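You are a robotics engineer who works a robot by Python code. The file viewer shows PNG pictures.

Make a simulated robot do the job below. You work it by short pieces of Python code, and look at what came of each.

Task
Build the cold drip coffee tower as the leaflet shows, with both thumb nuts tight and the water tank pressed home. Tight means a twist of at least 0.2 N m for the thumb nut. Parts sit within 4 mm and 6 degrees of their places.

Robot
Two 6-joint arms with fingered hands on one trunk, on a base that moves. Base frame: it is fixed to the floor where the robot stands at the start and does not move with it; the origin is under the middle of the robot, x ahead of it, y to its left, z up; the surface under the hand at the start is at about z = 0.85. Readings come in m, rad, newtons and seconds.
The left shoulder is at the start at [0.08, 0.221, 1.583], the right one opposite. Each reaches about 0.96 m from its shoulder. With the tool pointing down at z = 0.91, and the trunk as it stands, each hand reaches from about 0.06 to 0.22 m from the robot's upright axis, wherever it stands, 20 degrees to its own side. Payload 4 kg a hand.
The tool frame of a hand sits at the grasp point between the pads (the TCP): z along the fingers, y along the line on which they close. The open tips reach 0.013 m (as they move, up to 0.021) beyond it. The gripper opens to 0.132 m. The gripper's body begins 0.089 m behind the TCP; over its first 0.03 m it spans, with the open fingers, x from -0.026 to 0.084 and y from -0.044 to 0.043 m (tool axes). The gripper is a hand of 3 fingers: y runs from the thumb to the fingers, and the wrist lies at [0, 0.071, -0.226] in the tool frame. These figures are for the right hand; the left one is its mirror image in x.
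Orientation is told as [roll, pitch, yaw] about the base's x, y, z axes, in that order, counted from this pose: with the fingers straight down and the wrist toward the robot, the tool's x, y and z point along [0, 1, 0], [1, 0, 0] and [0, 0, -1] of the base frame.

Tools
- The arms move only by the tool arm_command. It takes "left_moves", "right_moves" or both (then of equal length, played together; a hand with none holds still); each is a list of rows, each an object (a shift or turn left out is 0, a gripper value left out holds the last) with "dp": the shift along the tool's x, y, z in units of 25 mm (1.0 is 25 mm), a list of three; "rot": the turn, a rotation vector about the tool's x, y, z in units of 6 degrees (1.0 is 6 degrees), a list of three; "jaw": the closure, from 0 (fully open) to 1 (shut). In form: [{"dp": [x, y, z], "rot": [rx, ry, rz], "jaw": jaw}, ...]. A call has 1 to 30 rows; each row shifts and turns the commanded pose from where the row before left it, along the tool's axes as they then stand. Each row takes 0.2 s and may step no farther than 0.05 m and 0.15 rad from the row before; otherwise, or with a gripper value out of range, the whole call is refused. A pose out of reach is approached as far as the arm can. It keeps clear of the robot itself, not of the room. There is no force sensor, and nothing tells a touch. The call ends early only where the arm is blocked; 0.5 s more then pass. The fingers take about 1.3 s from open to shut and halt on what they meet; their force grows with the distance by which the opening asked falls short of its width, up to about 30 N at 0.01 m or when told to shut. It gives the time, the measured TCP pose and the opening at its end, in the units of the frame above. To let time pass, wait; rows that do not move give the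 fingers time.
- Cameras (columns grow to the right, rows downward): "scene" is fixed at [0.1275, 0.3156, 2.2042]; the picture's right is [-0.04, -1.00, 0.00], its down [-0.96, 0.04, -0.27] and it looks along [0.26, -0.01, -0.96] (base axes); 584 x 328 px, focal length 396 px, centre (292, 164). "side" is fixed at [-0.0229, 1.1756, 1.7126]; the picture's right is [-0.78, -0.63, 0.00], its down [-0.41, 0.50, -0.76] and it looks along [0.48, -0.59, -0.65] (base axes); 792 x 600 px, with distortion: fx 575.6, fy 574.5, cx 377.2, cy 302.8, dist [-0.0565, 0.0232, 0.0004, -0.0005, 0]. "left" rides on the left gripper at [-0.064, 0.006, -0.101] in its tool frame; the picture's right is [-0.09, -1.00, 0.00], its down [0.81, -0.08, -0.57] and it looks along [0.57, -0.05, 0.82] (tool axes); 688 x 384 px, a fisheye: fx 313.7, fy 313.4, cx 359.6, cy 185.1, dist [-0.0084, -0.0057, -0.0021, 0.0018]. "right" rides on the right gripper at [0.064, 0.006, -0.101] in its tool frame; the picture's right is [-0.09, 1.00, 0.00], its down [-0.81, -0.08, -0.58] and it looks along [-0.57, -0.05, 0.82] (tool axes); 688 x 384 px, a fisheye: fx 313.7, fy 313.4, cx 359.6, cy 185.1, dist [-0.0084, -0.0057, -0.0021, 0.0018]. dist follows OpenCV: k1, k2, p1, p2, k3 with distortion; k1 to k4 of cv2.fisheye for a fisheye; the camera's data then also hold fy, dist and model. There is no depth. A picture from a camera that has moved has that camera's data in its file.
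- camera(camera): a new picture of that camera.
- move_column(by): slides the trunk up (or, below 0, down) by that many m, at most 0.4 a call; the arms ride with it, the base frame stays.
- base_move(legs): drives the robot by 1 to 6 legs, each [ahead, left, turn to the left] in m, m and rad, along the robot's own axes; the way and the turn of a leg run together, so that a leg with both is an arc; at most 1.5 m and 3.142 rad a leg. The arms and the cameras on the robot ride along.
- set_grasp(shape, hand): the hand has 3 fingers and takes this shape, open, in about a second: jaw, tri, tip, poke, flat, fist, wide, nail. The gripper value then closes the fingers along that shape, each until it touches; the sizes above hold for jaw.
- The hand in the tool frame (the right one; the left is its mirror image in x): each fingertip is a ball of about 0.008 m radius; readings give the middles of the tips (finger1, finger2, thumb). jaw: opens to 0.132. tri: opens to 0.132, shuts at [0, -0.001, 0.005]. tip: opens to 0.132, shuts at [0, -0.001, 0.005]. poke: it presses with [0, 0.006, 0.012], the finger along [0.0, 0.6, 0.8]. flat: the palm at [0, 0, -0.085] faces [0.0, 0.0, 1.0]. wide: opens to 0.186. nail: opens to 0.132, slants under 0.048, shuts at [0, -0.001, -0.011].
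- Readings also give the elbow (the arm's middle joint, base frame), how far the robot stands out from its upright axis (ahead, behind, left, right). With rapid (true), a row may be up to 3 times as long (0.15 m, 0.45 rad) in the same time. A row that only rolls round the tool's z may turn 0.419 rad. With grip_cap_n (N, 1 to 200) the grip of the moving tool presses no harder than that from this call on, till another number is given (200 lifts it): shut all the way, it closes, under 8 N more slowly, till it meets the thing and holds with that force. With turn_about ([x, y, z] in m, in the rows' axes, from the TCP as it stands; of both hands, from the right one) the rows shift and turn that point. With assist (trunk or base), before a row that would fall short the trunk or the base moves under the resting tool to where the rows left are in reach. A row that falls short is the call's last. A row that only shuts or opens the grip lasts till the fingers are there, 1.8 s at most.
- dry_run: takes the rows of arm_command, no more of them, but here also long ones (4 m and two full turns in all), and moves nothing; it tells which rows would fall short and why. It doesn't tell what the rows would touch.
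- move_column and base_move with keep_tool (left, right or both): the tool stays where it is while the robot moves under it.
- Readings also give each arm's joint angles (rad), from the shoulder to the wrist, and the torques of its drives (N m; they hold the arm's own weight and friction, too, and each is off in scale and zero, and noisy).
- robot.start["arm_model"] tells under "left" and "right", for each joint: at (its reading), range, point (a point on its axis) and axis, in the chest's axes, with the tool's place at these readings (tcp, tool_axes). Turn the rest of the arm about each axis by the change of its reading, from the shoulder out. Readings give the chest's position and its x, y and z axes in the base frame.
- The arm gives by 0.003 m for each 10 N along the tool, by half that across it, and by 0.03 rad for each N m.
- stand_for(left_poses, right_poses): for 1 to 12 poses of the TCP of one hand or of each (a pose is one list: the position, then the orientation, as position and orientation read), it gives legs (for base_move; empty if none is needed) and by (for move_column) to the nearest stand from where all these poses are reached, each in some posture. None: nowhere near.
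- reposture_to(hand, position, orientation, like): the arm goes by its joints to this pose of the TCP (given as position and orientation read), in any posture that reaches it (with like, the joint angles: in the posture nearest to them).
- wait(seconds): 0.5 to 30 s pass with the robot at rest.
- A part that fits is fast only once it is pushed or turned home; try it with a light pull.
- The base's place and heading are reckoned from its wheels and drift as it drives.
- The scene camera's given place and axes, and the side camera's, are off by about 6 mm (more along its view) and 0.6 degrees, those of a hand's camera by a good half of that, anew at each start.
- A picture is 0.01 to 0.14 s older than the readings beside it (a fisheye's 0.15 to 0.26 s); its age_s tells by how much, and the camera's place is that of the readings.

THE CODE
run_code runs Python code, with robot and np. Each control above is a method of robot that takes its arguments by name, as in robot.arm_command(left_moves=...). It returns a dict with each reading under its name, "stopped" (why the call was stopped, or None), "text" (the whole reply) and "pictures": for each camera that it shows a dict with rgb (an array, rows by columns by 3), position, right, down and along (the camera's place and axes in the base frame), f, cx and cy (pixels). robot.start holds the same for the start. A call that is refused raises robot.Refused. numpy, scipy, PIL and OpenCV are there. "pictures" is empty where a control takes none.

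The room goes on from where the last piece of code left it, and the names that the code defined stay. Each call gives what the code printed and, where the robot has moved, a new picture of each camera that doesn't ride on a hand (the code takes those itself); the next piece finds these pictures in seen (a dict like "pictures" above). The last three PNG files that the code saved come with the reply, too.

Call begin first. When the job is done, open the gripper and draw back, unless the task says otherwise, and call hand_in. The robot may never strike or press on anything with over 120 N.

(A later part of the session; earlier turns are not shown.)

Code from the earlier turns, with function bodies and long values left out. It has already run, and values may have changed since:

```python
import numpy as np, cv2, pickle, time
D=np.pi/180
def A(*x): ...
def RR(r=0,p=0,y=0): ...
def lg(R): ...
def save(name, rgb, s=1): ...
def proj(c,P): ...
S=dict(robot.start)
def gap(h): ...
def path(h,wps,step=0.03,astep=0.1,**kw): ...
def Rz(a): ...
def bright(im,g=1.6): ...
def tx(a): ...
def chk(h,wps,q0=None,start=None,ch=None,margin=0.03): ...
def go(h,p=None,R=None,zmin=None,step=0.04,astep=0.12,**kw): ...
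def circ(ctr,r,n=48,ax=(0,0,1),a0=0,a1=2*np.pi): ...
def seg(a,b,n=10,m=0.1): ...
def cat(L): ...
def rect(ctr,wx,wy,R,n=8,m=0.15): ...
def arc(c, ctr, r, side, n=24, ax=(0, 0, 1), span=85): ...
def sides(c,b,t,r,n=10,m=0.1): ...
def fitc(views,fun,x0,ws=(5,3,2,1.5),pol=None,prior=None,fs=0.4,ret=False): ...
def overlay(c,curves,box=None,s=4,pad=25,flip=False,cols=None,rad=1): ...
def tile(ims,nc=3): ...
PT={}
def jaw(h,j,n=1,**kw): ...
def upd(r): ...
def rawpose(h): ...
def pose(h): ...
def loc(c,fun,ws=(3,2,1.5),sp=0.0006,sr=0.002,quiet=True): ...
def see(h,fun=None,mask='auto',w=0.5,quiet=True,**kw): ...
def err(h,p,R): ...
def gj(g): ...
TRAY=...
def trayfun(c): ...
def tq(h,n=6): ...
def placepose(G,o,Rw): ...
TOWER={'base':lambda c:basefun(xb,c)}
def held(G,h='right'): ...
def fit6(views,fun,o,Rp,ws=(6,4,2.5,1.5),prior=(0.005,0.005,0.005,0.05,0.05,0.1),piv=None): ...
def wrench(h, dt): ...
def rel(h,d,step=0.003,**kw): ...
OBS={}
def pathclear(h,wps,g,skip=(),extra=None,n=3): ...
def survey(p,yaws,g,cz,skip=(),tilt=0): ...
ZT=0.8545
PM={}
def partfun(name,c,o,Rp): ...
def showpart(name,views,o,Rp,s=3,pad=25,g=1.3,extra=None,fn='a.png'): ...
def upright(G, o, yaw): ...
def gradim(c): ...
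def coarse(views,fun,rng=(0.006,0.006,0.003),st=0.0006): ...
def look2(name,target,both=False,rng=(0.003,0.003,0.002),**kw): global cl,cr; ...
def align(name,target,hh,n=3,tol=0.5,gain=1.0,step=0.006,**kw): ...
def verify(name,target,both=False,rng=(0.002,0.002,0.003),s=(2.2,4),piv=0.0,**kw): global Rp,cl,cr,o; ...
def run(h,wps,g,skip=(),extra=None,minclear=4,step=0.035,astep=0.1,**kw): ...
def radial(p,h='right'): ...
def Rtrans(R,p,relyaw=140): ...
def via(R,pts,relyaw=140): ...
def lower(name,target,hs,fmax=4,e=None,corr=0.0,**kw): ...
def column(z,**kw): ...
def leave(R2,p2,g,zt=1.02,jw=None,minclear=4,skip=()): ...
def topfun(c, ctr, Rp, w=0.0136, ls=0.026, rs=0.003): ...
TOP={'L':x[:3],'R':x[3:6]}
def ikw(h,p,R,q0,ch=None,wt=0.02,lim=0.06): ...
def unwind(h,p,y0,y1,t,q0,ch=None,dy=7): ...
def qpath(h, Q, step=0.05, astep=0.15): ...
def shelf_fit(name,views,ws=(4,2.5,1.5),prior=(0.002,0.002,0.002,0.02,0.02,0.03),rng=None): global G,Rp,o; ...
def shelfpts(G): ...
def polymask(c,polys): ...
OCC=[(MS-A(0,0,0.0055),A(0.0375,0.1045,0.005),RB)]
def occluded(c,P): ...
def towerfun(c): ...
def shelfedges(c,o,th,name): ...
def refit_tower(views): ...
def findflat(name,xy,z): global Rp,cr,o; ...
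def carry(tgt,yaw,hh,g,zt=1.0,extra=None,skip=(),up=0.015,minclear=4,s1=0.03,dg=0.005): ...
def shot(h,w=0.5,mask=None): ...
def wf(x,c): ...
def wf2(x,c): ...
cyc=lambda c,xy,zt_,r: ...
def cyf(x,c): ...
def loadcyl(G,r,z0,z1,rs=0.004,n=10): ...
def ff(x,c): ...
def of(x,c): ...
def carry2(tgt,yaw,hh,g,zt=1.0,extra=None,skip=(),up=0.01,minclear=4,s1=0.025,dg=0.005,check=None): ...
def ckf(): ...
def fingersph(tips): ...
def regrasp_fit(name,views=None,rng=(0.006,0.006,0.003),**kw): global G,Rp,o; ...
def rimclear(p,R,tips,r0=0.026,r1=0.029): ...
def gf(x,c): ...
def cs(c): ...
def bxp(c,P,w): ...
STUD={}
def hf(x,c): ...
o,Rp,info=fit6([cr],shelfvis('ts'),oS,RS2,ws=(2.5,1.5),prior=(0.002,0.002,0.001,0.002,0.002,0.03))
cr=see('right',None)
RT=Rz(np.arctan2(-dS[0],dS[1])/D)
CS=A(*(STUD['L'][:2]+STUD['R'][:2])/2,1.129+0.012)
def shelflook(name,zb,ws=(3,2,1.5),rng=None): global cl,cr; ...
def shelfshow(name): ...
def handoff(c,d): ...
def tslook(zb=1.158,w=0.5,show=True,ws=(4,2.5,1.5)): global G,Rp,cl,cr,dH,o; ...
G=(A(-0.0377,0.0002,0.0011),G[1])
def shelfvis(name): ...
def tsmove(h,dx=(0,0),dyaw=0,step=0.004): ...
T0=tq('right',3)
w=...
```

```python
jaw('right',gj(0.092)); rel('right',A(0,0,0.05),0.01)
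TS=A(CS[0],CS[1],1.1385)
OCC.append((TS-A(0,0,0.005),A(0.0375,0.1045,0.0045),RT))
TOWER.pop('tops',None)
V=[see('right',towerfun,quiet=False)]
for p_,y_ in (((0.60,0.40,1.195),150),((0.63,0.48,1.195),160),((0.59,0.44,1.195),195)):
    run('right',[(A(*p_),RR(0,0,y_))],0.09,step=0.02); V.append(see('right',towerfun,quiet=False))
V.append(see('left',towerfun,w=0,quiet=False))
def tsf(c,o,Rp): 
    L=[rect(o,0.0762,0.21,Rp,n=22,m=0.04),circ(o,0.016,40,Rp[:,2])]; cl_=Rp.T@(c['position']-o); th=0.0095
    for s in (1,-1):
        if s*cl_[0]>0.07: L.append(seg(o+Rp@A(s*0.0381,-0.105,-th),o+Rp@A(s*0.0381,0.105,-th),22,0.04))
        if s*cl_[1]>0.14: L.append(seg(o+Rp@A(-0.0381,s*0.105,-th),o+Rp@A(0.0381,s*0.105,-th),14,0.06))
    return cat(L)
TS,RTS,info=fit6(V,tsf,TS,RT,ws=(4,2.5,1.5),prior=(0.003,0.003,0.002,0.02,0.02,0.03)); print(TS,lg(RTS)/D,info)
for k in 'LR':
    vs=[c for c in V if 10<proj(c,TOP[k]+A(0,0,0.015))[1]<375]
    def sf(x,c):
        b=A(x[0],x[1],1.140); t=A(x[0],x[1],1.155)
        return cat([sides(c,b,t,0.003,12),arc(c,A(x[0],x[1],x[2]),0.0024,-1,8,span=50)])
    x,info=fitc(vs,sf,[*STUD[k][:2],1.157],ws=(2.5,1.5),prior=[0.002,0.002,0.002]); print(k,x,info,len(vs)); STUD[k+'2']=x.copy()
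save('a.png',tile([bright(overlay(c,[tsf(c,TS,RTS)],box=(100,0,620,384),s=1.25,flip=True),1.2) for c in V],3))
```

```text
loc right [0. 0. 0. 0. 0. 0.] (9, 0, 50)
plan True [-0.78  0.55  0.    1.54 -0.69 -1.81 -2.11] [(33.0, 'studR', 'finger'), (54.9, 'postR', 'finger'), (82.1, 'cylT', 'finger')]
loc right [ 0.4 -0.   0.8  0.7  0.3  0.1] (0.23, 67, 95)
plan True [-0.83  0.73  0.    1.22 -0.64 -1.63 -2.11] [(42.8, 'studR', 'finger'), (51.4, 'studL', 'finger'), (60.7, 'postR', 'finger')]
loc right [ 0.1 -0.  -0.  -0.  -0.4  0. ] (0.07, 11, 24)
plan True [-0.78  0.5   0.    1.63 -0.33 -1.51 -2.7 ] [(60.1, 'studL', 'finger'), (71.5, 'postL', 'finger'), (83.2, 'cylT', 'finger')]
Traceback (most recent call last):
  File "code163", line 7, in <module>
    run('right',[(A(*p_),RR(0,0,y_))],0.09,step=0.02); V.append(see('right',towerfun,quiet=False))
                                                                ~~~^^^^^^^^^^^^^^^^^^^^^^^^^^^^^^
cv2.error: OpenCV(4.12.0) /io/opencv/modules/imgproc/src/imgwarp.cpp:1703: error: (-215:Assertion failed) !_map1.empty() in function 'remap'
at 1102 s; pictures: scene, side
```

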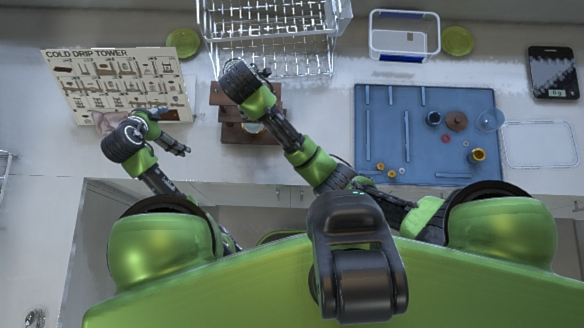

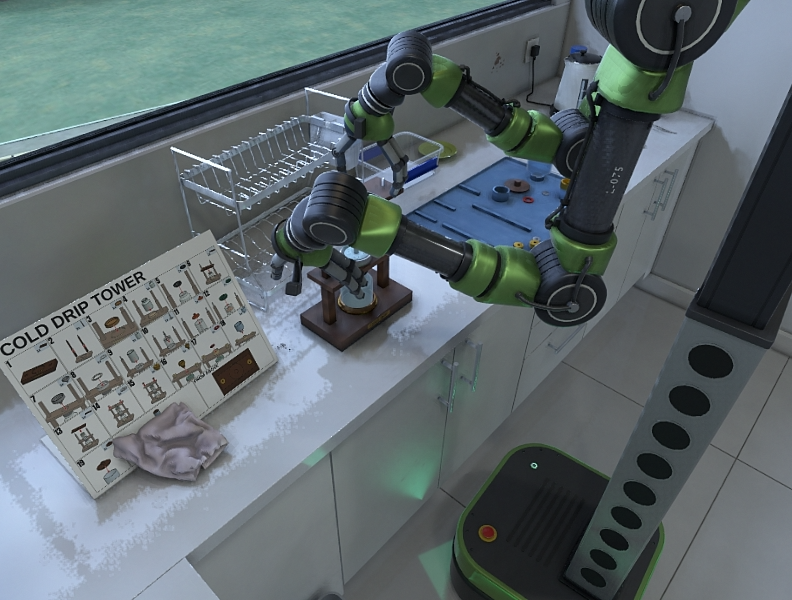

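```python
V.append(see('right',None)); 
for p_,y_ in (((0.56,0.43,1.19),130),((0.58,0.36,1.19),165)):
    run('right',[(A(*p_),RR(0,0,y_))],0.09,step=0.02); V.append(see('right',None))
V.append(see('left',towerfun,w=0,quiet=False))
def tsf(c,o,Rp): 
    L=[rect(o,0.0762,0.21,Rp,n=22,m=0.04),circ(o,0.016,40,Rp[:,2])]; cl_=Rp.T@(c['position']-o); th=0.0095
    for s in (1,-1):
        if s*cl_[0]>0.07: L.append(seg(o+Rp@A(s*0.0381,-0.105,-th),o+Rp@A(s*0.0381,0.105,-th),22,0.04))
        if s*cl_[1]>0.14: L.append(seg(o+Rp@A(-0.0381,s*0.105,-th),o+Rp@A(0.0381,s*0.105,-th),14,0.06))
    return cat(L)
RTS=RT.copy()
TOWER['ts']=lambda c: tsf(c,TS,RTS)
for it in range(3):
    TS,RTS,info=fit6(V,tsf,TS,RTS,ws=(4,2.5,1.5) if it==0 else (2,1.5),prior=(0.003,0.003,0.002,0.02,0.02,0.03)); print(TS,lg(RTS)/D,info)
    for c in V: c['info']=loc(c,towerfun,quiet=it<2)
for k in 'LR':
    vs=[c for c in V if 10<proj(c,TOP[k]+A(0,0,0.015))[1]<375]
    def sf(x,c):
        b=A(x[0],x[1],1.140); t=A(x[0],x[1],1.155)
        return cat([sides(c,b,t,0.003,12),arc(c,A(x[0],x[1],x[2]),0.0024,-1,8,span=50)])
    x,info=fitc(vs,sf,[*STUD[k][:2],1.157],ws=(2.5,1.5),prior=[0.002,0.002,0.002]); print(k,x,info,len(vs)); STUD[k+'2']=x.copy()
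save('a.png',tile([bright(overlay(c,[tsf(c,TS,RTS),cat([circ(STUD[k+'2'],0.0022,10) for k in 'LR'])],box=(100,0,620,384),s=1.2,flip=True),1.2) for c in V[1:]],3))
```

```text
plan False [-0.87  0.6   0.    1.45 -0.79 -2.01 -1.77] [(42.0, 'studR', 'finger'), (57.5, 'postR', 'finger'), (72.0, 'studL', 'finger')]
Traceback (most recent call last):
  File "code164", line 3, in <module>
    run('right',[(A(*p_),RR(0,0,y_))],0.09,step=0.02); V.append(see('right',None))
    ~~~^^^^^^^^^^^^^^^^^^^^^^^^^^^^^^^^^^^^^^^^^^^^^^
  File "code58", line 7, in run
    if not ok or pc_[0][0]<minclear: raise Exception('plan refused')
                                     ^^^^^^^^^^^^^^^^^^^^^^^^^^^^^^^
Exception: plan refused
at 1102 s; pictures: scene, side
```

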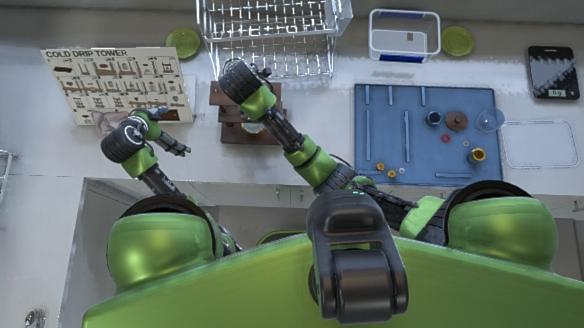

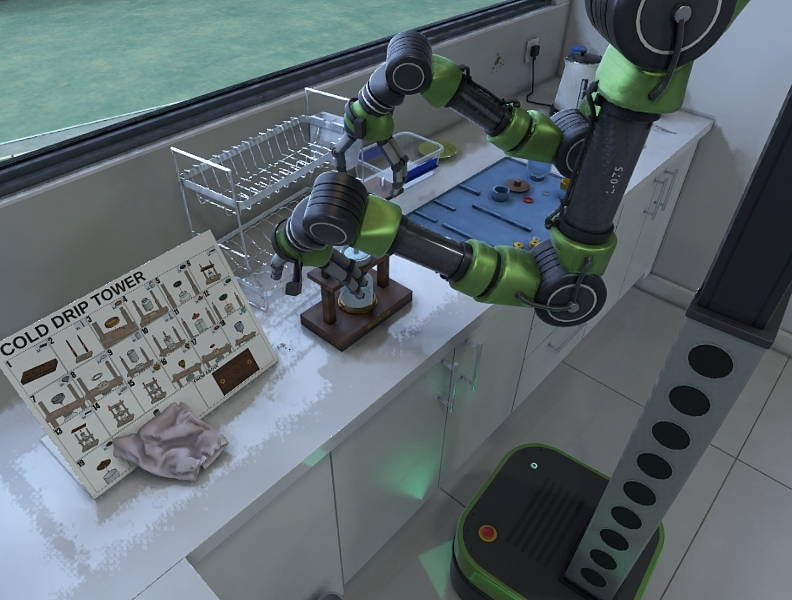

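```python
for p_,y_ in (((0.565,0.42,1.19),148),((0.59,0.35,1.19),160)):
    run('right',[(A(*p_),RR(0,0,y_))],0.09,step=0.02); V.append(see('right',None))
V.append(see('left',towerfun,w=0,quiet=False))
def tsf(c,o,Rp): 
    L=[rect(o,0.0762,0.21,Rp,n=22,m=0.04),circ(o,0.016,40,Rp[:,2])]; cl_=Rp.T@(c['position']-o); th=0.0095
    for s in (1,-1):
        if s*cl_[0]>0.07: L.append(seg(o+Rp@A(s*0.0381,-0.105,-th),o+Rp@A(s*0.0381,0.105,-th),22,0.04))
        if s*cl_[1]>0.14: L.append(seg(o+Rp@A(-0.0381,s*0.105,-th),o+Rp@A(0.0381,s*0.105,-th),14,0.06))
    return cat(L)
RTS=RT.copy()
TOWER['ts']=lambda c: tsf(c,TS,RTS)
for it in range(3):
    TS,RTS,info=fit6(V,tsf,TS,RTS,ws=(4,2.5,1.5) if it==0 else (2,1.5),prior=(0.003,0.003,0.002,0.02,0.02,0.03)); print(TS,lg(RTS)/D,info)
    for c in V: c['info']=loc(c,towerfun,quiet=it<2)
for k in 'LR':
    vs=[c for c in V if 10<proj(c,TOP[k]+A(0,0,0.015))[1]<375]
    def sf(x,c):
        b=A(x[0],x[1],1.140); t=A(x[0],x[1],1.155)
        return cat([sides(c,b,t,0.003,12),arc(c,A(x[0],x[1],x[2]),0.0024,-1,8,span=50)])
    x,info=fitc(vs,sf,[*STUD[k][:2],1.157],ws=(2.5,1.5),prior=[0.002,0.002,0.002]); print(k,x,info,len(vs)); STUD[k+'2']=x.copy()
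save('a.png',tile([bright(overlay(c,[tsf(c,TS,RTS),cat([circ(STUD[k+'2'],0.0022,10) for k in 'LR'])],box=(100,0,620,384),s=1.2,flip=True),1.2) for c in V[1:]],3))
```

```text
plan True [-0.85  0.53  0.    1.57 -0.73 -1.88 -2.03] [(37.1, 'studR', 'finger'), (54.4, 'postR', 'finger'), (73.0, 'studL', 'finger')]
plan True [-0.71  0.42  0.    1.75 -0.61 -1.75 -2.32] [(19.0, 'studR', 'finger'), (47.0, 'postR', 'finger'), (85.1, 'cylT', 'finger')]
loc left [ 0.   0.5  0.  -1.4 -0.8  0.4] (0.35, 296, 495)
[0.6293 0.44   1.1402] [-0.3113 -0.0852 -4.6416] (0.41, 578, 968)
[0.6293 0.44   1.1401] [-0.2006 -0.175  -4.4918] (0.29, 708, 968)
[0.6294 0.44   1.14  ] [-0.1407 -0.2058 -4.428 ] (0.26, 730, 968)
loc right [-0.2 -1.   1.5 -1.8  0.1  0.1] (0.22, 96, 178)
loc right [ 0.8  0.   0.5  0.8  1.4 -0.6] (0.26, 170, 223)
loc right [-0.1 -0.6  1.4 -0.9 -1.2 -0.3] (0.19, 87, 152)
loc right [-0.4 -0.3  1.1 -1.2 -0.7  0.2] (0.26, 81, 128)
loc right [-0.7 -0.5  0.4  1.8  0.  -1.6] (0.26, 244, 331)
loc right [ 0.2 -0.   0.1  0.2  1.7 -0.4] (0.27, 235, 310)
loc left [ 0.4 -0.1  0.1  0.5  0.6  0.3] (0.38, 461, 659)
L [0.636  0.5246 1.156 ] (0.28, 171, 224) 7
R [0.6234 0.355  1.1563] (0.29, 109, 160) 5
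at 1107 s; pictures: scene, side, a.png
```

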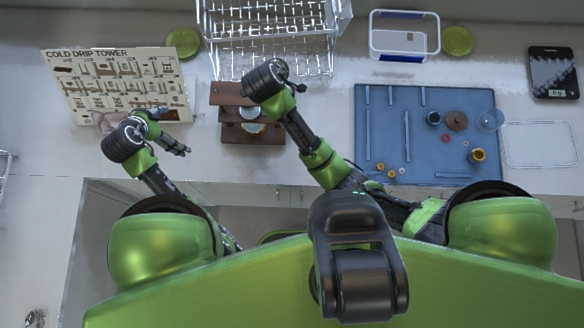

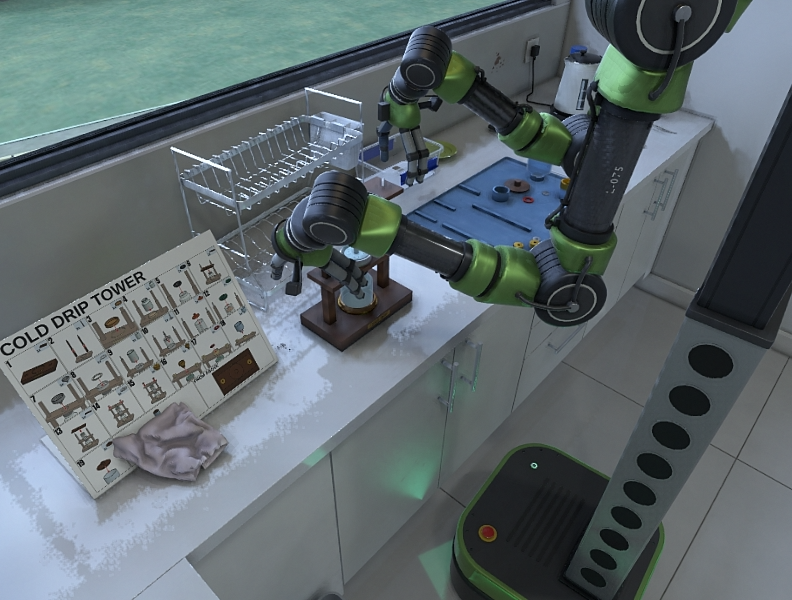

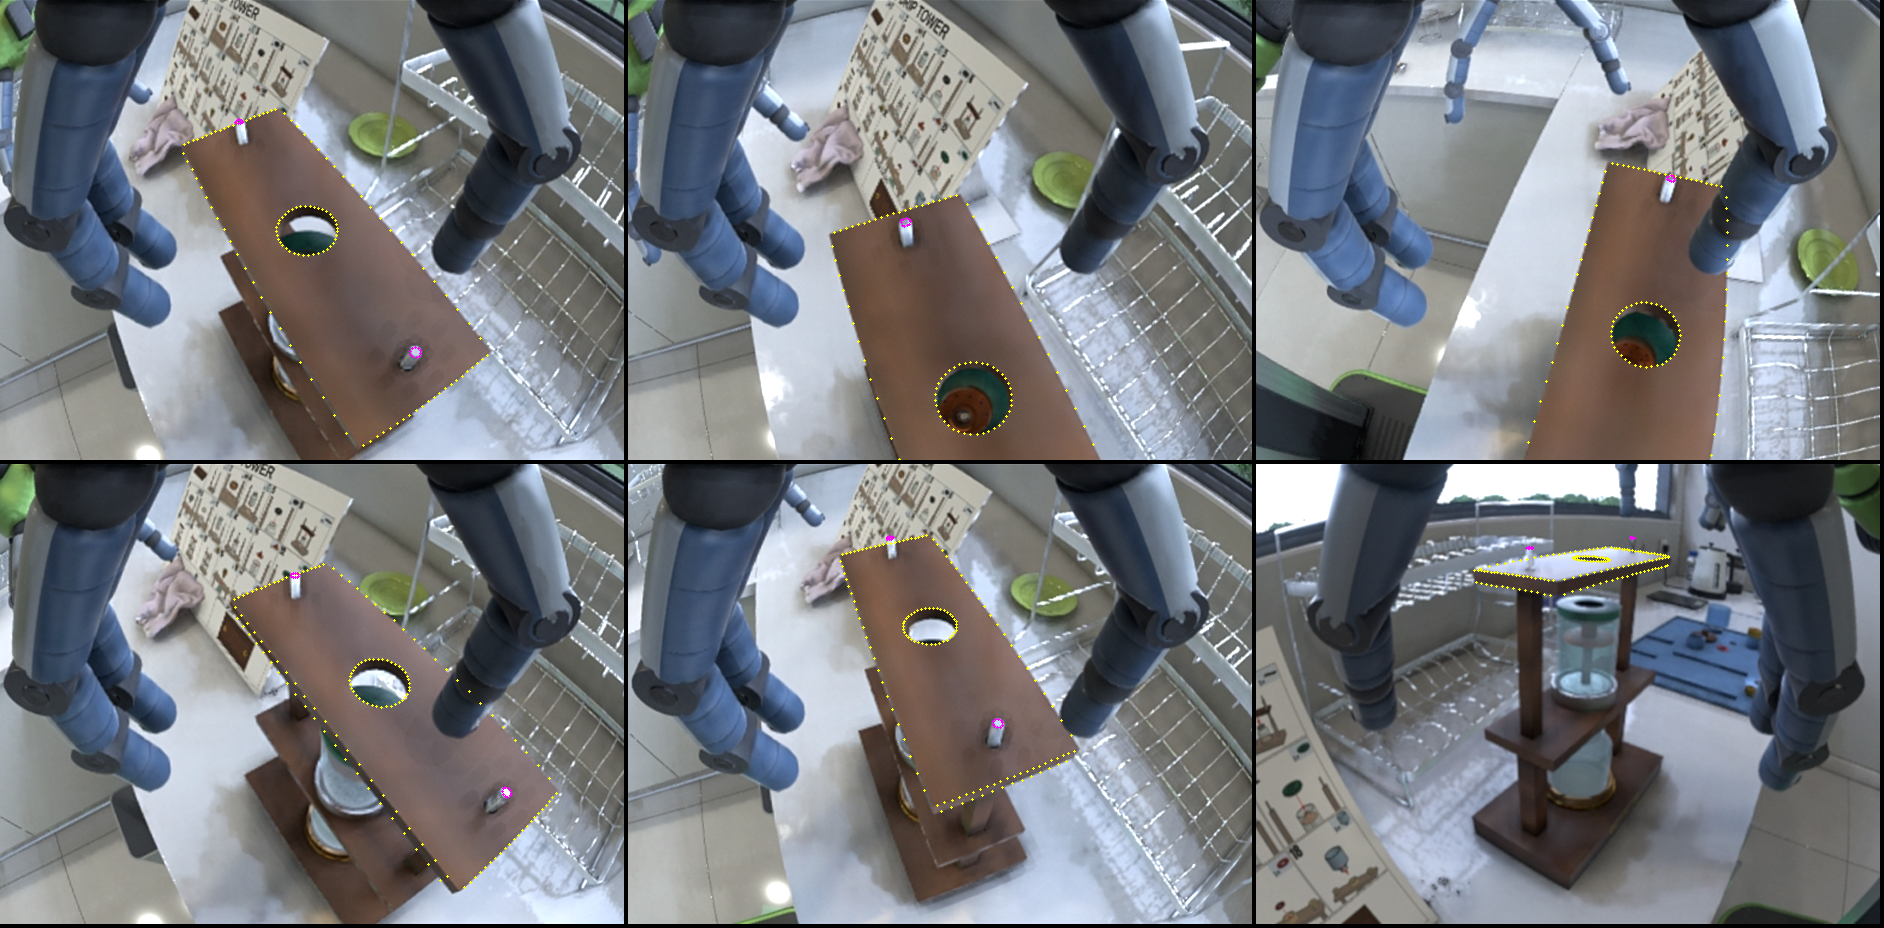

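```python
OBS['tsT']=(TS-A(0,0,0.005),A(0.0381,0.105,0.005),RTS)
OCC[1]=(TS-A(0,0,0.005),A(0.0375,0.1045,0.0043),RTS)
for k in 'LR': STUD[k]=A(STUD[k+'2'][0],STUD[k+'2'][1],1.1565)
PM['w']=[('full',0.011,0.002),('full',0.0034,0.002)]
for nm in ('w2','w1'):
    print(nm,radial(A(*PT[nm],0.86))); survey(A(*PT[nm],0.870),range(60,150,15),0.03,1.45,skip=[nm])
def down(p2,R2,g,zt=1.03,jw=None):
    p,R=pose('right')
    wps=[(A(p[0],p[1],max(p[2],1.19)),R,jw)]+via(R,[(0.56,0.27,max(p[2],1.18)),(0.56,0.10,1.09)],130)+[(A(p2[0],p2[1],max(p2[2],zt-0.03)),R2),(p2,R2)]
    run('right',wps,g)
down(A(*PT['w2'],0.98),RR(0,0,85),0.09)
column(1.45,keep_tool='right')
upd(robot.set_grasp(shape='nail',hand='right')); jaw('right',gj(0.022))
go('right',A(*PT['w2'],0.875),RR(0,0,85),step=0.02)
o=findflat('w',PT['w2'],ZT); print(S['right_fingertips'])
showpart('w',[cr],o,np.eye(3),s=5,pad=70)
```

```text
w2 -43.97185523569595
1.45 60 [ 0.64  0.38  0.    1.24 -0.69 -1.54 -1.69] [(9.2, 'valve', 'finger'), (13.6, 'lid', 'finger'), (19.7, 'red', 'finger')]
1.45 75 [ 0.65  0.32  0.    1.32 -0.65 -1.39 -1.92] [(19.0, 'lid', 'finger'), (19.2, 'valve', 'finger'), (21.5, 'red', 'finger')]
1.45 90 [ 0.67  0.27  0.    1.39 -0.56 -1.25 -2.17] [(18.5, 'tank', 'finger'), (19.3, 'red', 'finger'), (25.4, 'lid', 'finger')]
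1.45 105 [ 0.69  0.24  0.    1.44 -0.43 -1.12 -2.45] [(7.1, 'tank', 'finger'), (20.5, 'valve', 'finger'), (20.6, 'red', 'finger')]
1.45 120 [ 0.73  0.22  0.    1.47 -0.24 -1.03 -2.77] [(-0.8, 'tank', 'finger'), (13.9, 'valve', 'finger'), (24.8, 'red', 'finger')]
1.45 135 -- [(-2.8, 'tank', 'finger'), (6.5, 'valve', 'finger'), (30.5, 'red', 'finger')]
w1 -23.59528180846283
1.45 60 [ 0.2  -0.13  0.    1.87 -0.7  -1.91 -1.43] [(-2.9, 'nut2', 'finger'), (17.5, 'nut1', 'finger'), (167.8, 'red', 'finger')]
1.45 75 [ 0.19 -0.18  0.    1.92 -0.71 -1.75 -1.62] [(-9.0, 'nut2', 'finger'), (19.7, 'nut1', 'finger'), (158.0, 'red', 'finger')]
1.45 90 [ 0.19 -0.23  0.    1.96 -0.68 -1.58 -1.82] [(-9.6, 'nut2', 'finger'), (17.9, 'nut1', 'finger'), (148.6, 'red', 'finger')]
1.45 105 [ 0.21 -0.28  0.    2.   -0.62 -1.4  -2.04] [(-4.3, 'nut2', 'finger'), (18.5, 'nut1', 'finger'), (141.9, 'red', 'finger')]
1.45 120 [ 0.25 -0.32  0.    2.03 -0.51 -1.23 -2.3 ] [(-8.7, 'nut2', 'finger'), (23.9, 'nut1', 'finger'), (138.9, 'red', 'finger')]
1.45 135 [ 0.31 -0.35  0.    2.06 -0.34 -1.1  -2.61] [(-9.6, 'nut2', 'finger'), (32.3, 'nut1', 'finger'), (140.1, 'red', 'finger')]
plan True [ 0.66  0.29  0.    1.31 -0.61 -1.25 -2.05] [(29.4, 'studR', 'finger'), (38.0, 'tsT', 'finger'), (43.6, 'tank', 'finger')]
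chest [0.0781, 0.2687, 1.4509]
loc right [ 0.3  0.  -0.1  0.3  5.3  1.4] (0.26, 180, 640)
w [ 0.5339 -0.3169  0.8545] (0.19, 72, 72)
[[0.0121, 0.0187, -0.0111], [-0.0118, 0.0187, -0.0104], [0.0002, -0.0202, -0.0119]]
at 1121 s; pictures: scene, side, a.png
```

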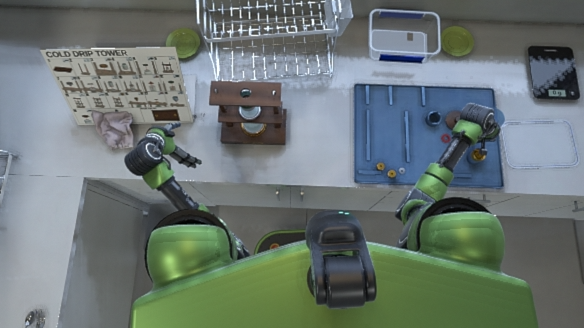

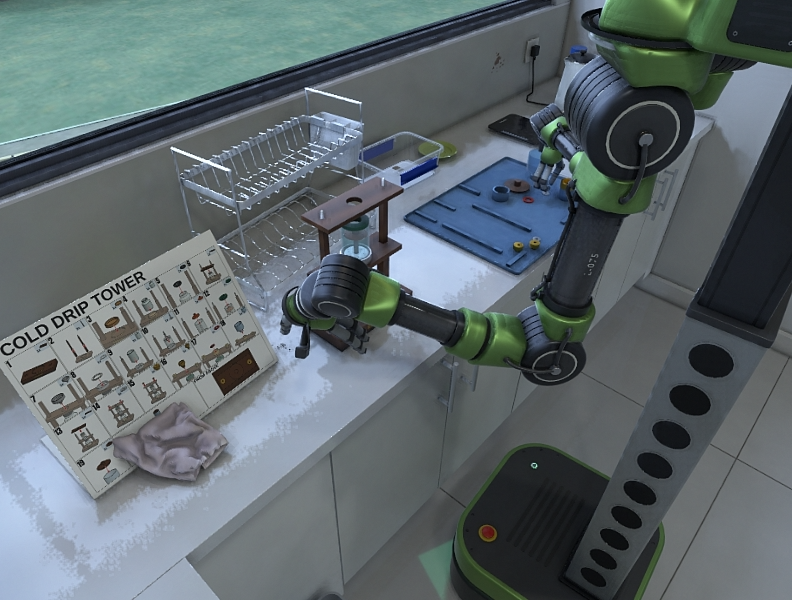

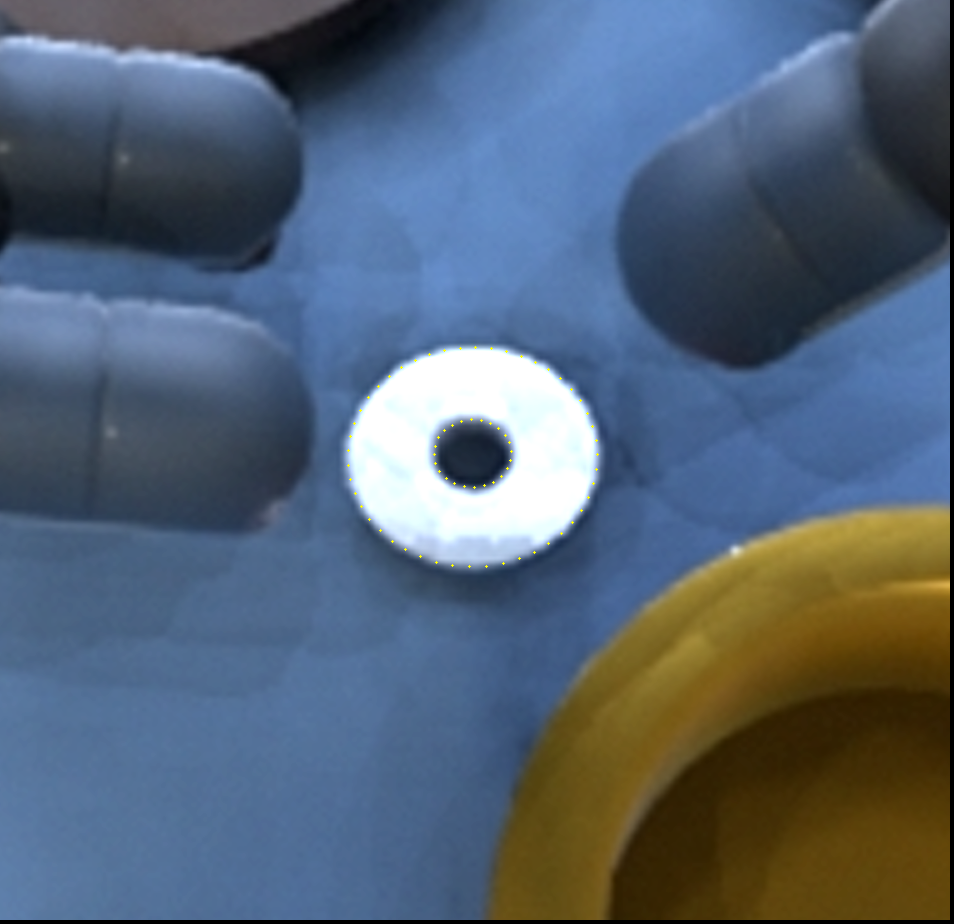

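```python
def nailpick(name,key,yaw,zs=0.8535,yoff=0.0012,cap=5,lift=0.024):
    global G,o,Rp,cr
    Rn=RR(0,0,yaw)@tx(-1.5); o=findflat(name,PT[key],ZT); PT[key]=o[:2].copy()
    pn=A(o[0],o[1],zs+0.003)-Rn@A(0,yoff,0)
    go('right',pn,Rn,step=0.005); cr=see('right',trayfun); e=err('right',pn,Rn)[0]; print('err',e)
    T0=tq('right',3); rel('right',A(e[0]/1000,e[1]/1000,e[2]/1000-0.003),0.002)
    for k in range(4):
        rel('right',A(0,0,-0.0012),0.002); w=wrench('right',tq('right',2)-T0); print(rawpose('right')[0],np.round(w[:3],1),np.array(S['right_fingertips'])[:,2])
        if w[2]<-2.0 or rawpose('right')[0][2]<zs-0.003: break
    o=findflat(name,PT[key],ZT); p,R=pose('right'); G=(R.T@(o-p),R.T); print(G[0])
    im1=bright(overlay(cr,[partfun(name,cr,o,np.eye(3))],box=(280,130,440,250),s=5,flip=True),1.0)
    jaw('right',1.0,grip_cap_n=cap); upd(robot.wait(seconds=0.5)); print(gap('right'),S['right_fingertips'])
    TRAY.pop(key,None); OBS.pop(key,None)
    rel('right',A(0,0,lift),0.008)
    cr=see('right',trayfun); print(gap('right'),S['right_fingertips'])
    regrasp_fit(name,rng=(0.003,0.003,0.002),sa=0.1); print(G[0])
    save('a.png',tile([im1,bright(overlay(cr,[partfun(name,cr,o,Rp)],box=(280,130,440,250),s=5,flip=True),1.0)],2))
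PM['w']=[('full',0.0111,0.002),('full',0.0036,0.002)]
nailpick('w','w2',85)
```

```text
loc right [ 0.3 -0.  -0.1  0.6  5.2  1.4] (0.26, 182, 640)
w [ 0.5339 -0.3169  0.8545] (0.14, 68, 72)
err [-0.6598 -0.0067  0.1477]
[ 0.534  -0.319   0.8528] [-3.1  1.3 -1.1] [-0.0111 -0.0104 -0.0119]
[ 0.5341 -0.3188  0.8525] [-3.5  3.1 -3.5] [-0.0111 -0.0104 -0.0119]
loc right [-0.8  0.  -0.3 -0.2  4.2  0.9] (0.28, 170, 640)
w [ 0.5339 -0.3169  0.8545] (0.19, 55, 72)
[ 0.      0.0017 -0.0014]
0.009 [[0.0119, 0.012, -0.0101], [-0.0118, 0.0131, -0.0105], [0.0001, -0.0142, -0.0125]]
0.0091 [[0.0115, 0.012, -0.0108], [-0.0118, 0.0131, -0.0105], [0.0001, -0.0142, -0.0125]]
w in-hand change [-3.16 -2.68  4.45] tilt [-2.97 -5.41] (0.15, 42, 72)
[-0.0031 -0.001   0.003 ]
at 1132 s; pictures: scene, side, a.png
```

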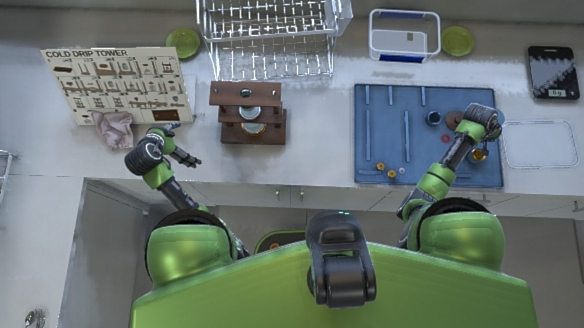

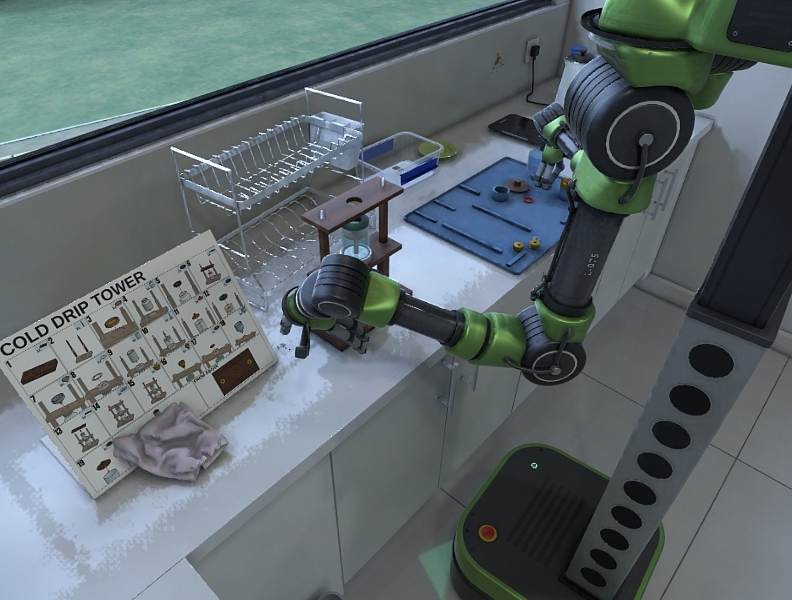

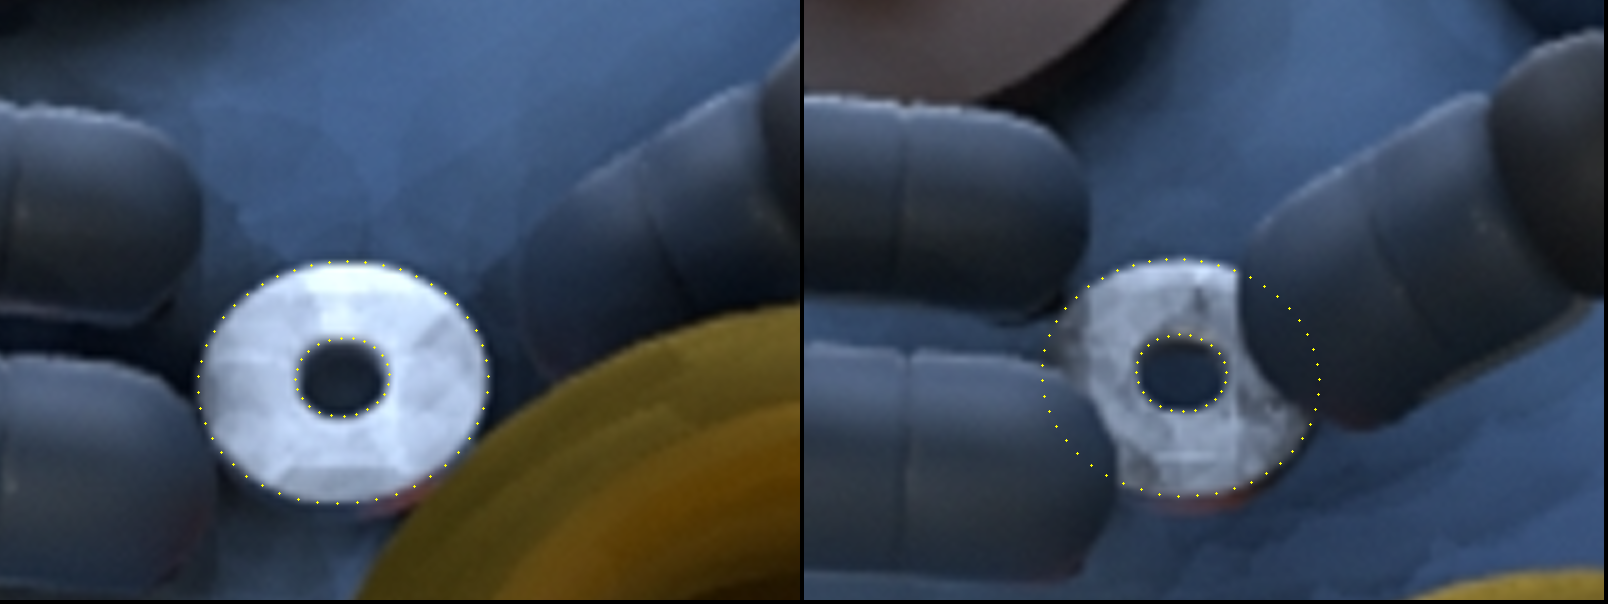

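```python
def washfit(zt=-0.0014,views=None,name='w',sz=0.0003,verbose=True):
    global G,o,Rp
    p,R=pose('right'); views=views or [cr]
    r0,r1,h=PM[name][0][1],PM[name][1][1],PM[name][0][2]
    def f(x,c):
        Rr=R@G[1]; oo=p+R@x[:3]+Rr[:,2]*h
        return cat([circ(oo,r0+x[3],48,Rr[:,2]),circ(oo,r1-x[3],32,Rr[:,2])])
    x0=A(G[0][0],G[0][1],zt,0); d=R.T@(cr['position']-p)-G[0]; x0[:2]+=d[:2]/d[2]*(zt-G[0][2])
    x,info=fitc(views,f,x0,ws=(2.5,1.5),prior=[0.003,0.003,sz/30,0.0005])
    G=(x[:3].copy(),G[1]); o,Rp=held(G)
    if verbose: print('washer in hand',np.round(x*1000,2),info)
    return info
G=(G[0],(RR(0,0,85)@tx(-1.5)).T)
washfit(); upd(robot.wait(seconds=2)); cr=see('right',trayfun); washfit()
rel('right',A(0,0,0.08),0.015)
column(1.58,keep_tool='right')
TWR=A(*STUD['R'][:2],1.1405)
def ckw():
    if gap('right')<0.005: raise Exception('lost')
def carry3(tgt,yaw,hh,g,zt=0.98,extra=None,skip=(),up=0.018,minclear=4,s1=0.025,dg=0.004):
    pp,Rr=upright(G,tgt+A(0,0,hh),yaw); p,R=pose('right'); g0=gap('right'); z2=pp[2]+up
    w1=[(A(p[0],p[1],max(zt,p[2])),R)]+via(Rr,[(0.5*(p[0]+0.56),0.5*(p[1]+0.05),zt),(0.56,0.10,zt+0.02)],relyaw=135)
    w2=via(Rr,[(0.55,0.20,0.5*(zt+z2)+0.03)],relyaw=132)+via(Rr,[(0.56,0.27,z2)],relyaw=130)
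    w3=[(pp+A(-0.04,-0.02,up),Rr),(pp+A(0,0,up*0.7),Rr),(pp,Rr)]
    wps=w1+w2+w3
    ok,q=chk('right',wps,margin=0.0); pc_=pathclear('right',wps,g,skip,extra=extra); print('plan',ok,np.round(q,2),pc_)
    if not ok or pc_[0][0]<minclear: raise Exception('plan refused')
    for w,s in ((w1,s1),(w2,s1),(w3,0.015)):
        r=path('right',w,s,0.08)
        if 'out of reach' in r['text'] or r['stopped']: raise Exception(r['text'])
        if gap('right')<g0-dg: raise Exception('gap fell %s -> %s'%(g0,gap('right')))
carry3(TWR,165,0.026,0.01,skip=['studR'])
cr=see('right',towerfun,quiet=False); cl=see('left',towerfun,w=0); washfit(); print((o-TWR)*1000)
def studc(c,k): return cat([circ(STUD[k],0.0022,12),sides(c,A(*STUD[k][:2],1.14),STUD[k],0.003,8)])
showpart('w',[cr,cl],o,Rp,s=[5,10],pad=35,extra=lambda c:[studc(c,'R')],g=1.1)
```

```text
washer in hand [-0.2  -1.   -1.4   0.02] (0.36, 41, 80)
washer in hand [-0.4  -0.49 -1.4  -0.06] (0.35, 30, 80)
chest [0.0777, 0.2687, 1.5779]
plan True [-0.67  0.47  0.    1.61 -0.52 -1.62 -2.36] [(12.1, 'tsT', 'finger'), (21.7, 'postR', 'finger'), (46.2, 'tank', 'finger')]
loc right [ 0.8  0.1  0.8 -1.   1.1 -0.5] (0.25, 189, 266)
washer in hand [-0.16  0.11 -1.4  -0.12] (0.3, 39, 80)
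[ 0.287  -0.2085 25.0512]
at 1150 s; pictures: scene, side, a.png
```

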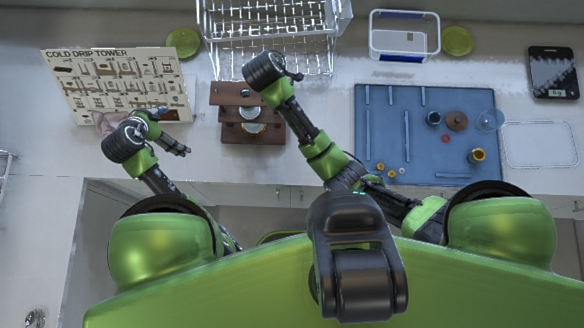

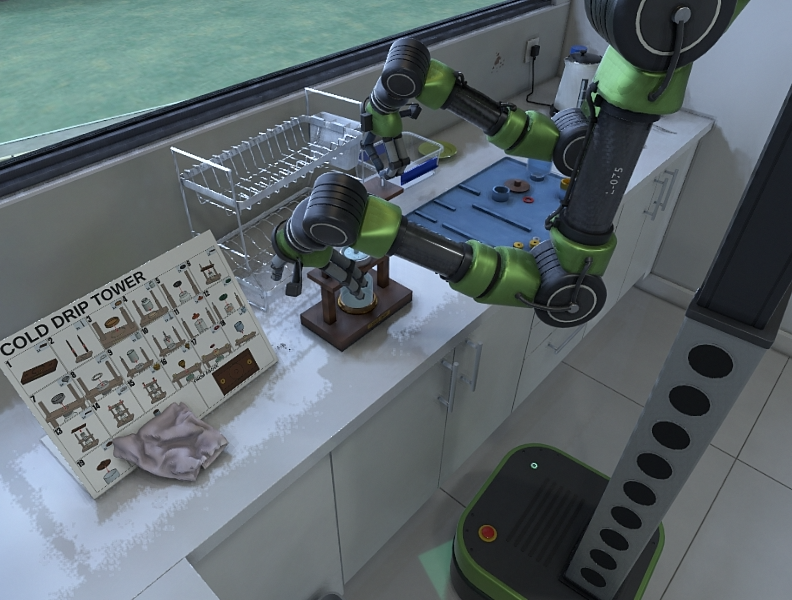

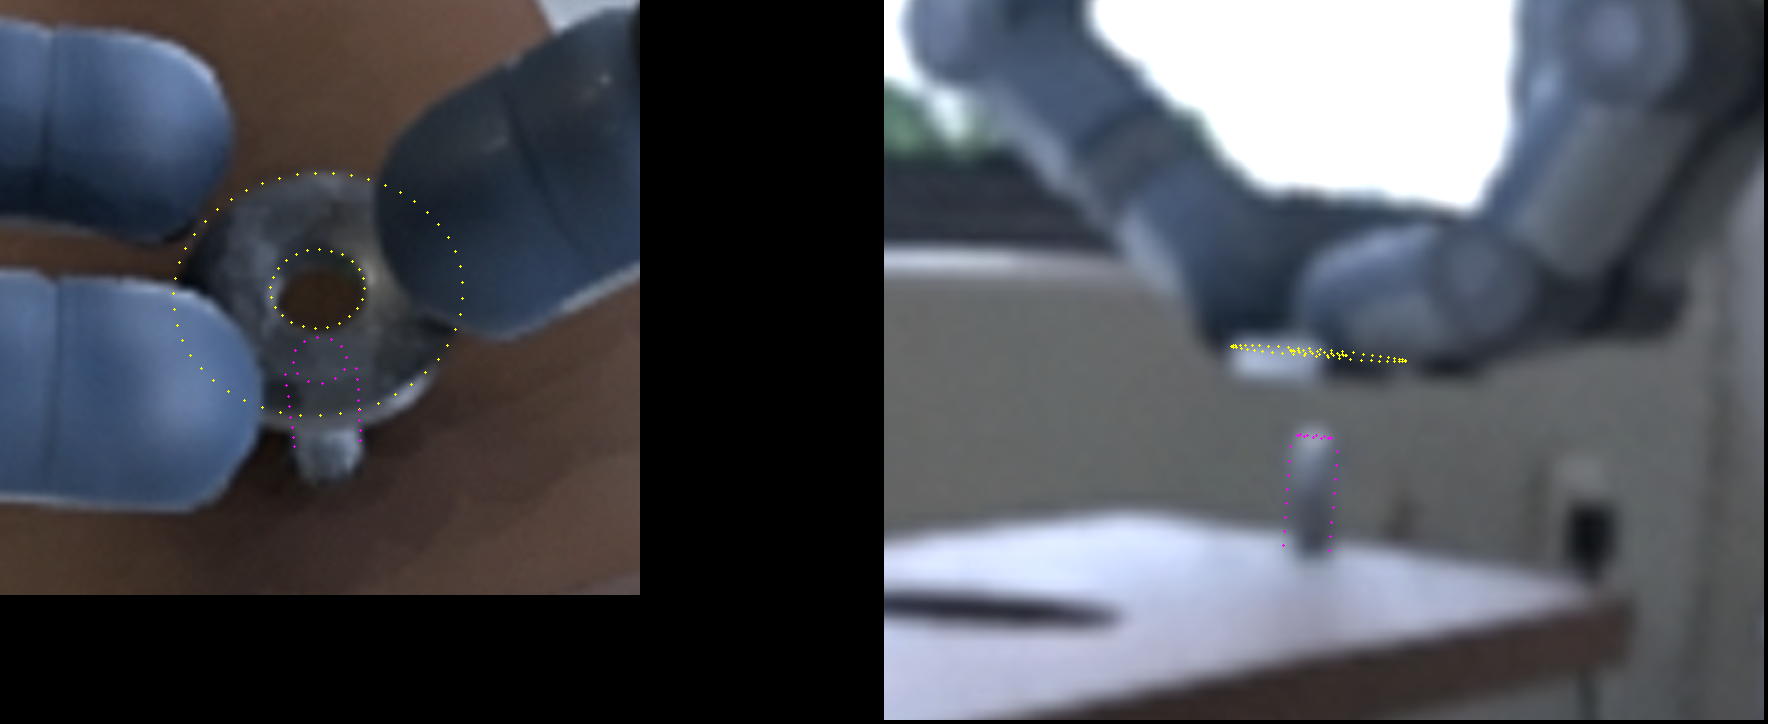

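```python
def wlook(T,name='w',zt=-0.0014):
    global cr,cl
    cr=see('right',towerfun); cl=see('left',towerfun,w=0); info=washfit(zt,name=name,verbose=False); e=(o-T)*1000; print('offset',np.round(e,2),np.round(G[0]*1000,1),info,cr['info'],gap('right')); return e
def walign(T,hh,n=3,tol=0.4,**kw):
    e=(held(G)[0]-T)*1000
    for i in range(n):
        rel('right',-e/1000*A(0.8,0.8,1)+A(0,0,hh),0.003); e=wlook(T,**kw)
        if np.hypot(*e[:2])<tol: break
    return e
e=walign(TWR,0.019)
showpart('w',[cr,cl],o,Rp,s=[5,10],pad=35,extra=lambda c:[studc(c,'R')],g=1.1,fn='b.png')
if np.hypot(*e[:2])<0.6:
    for k in range(2): rel('right',A(0,0,-0.003),0.0015); e=wlook(TWR)
showpart('w',[cr,cl],o,Rp,s=[5,10],pad=35,extra=lambda c:[studc(c,'R')],g=1.1)
```

```text
offset [-0.28 -0.64 19.92] [-0.5 -0.7 -1.4] (0.39, 33, 80) (0.23, 194, 268) 0.0095
offset [-0.24 -0.21 19.18] [-0.5 -0.5 -1.4] (0.28, 38, 80) (0.23, 201, 270) 0.0097
offset [ 0.18  0.31 15.66] [-0.4 -0.5 -1.4] (0.29, 39, 80) (0.24, 199, 270) 0.0097
offset [-0.31  0.19 13.06] [-0.5 -0.6 -1.4] (0.32, 36, 80) (0.24, 192, 272) 0.0097
at 1156 s; pictures: scene, side, b.png, a.png
```

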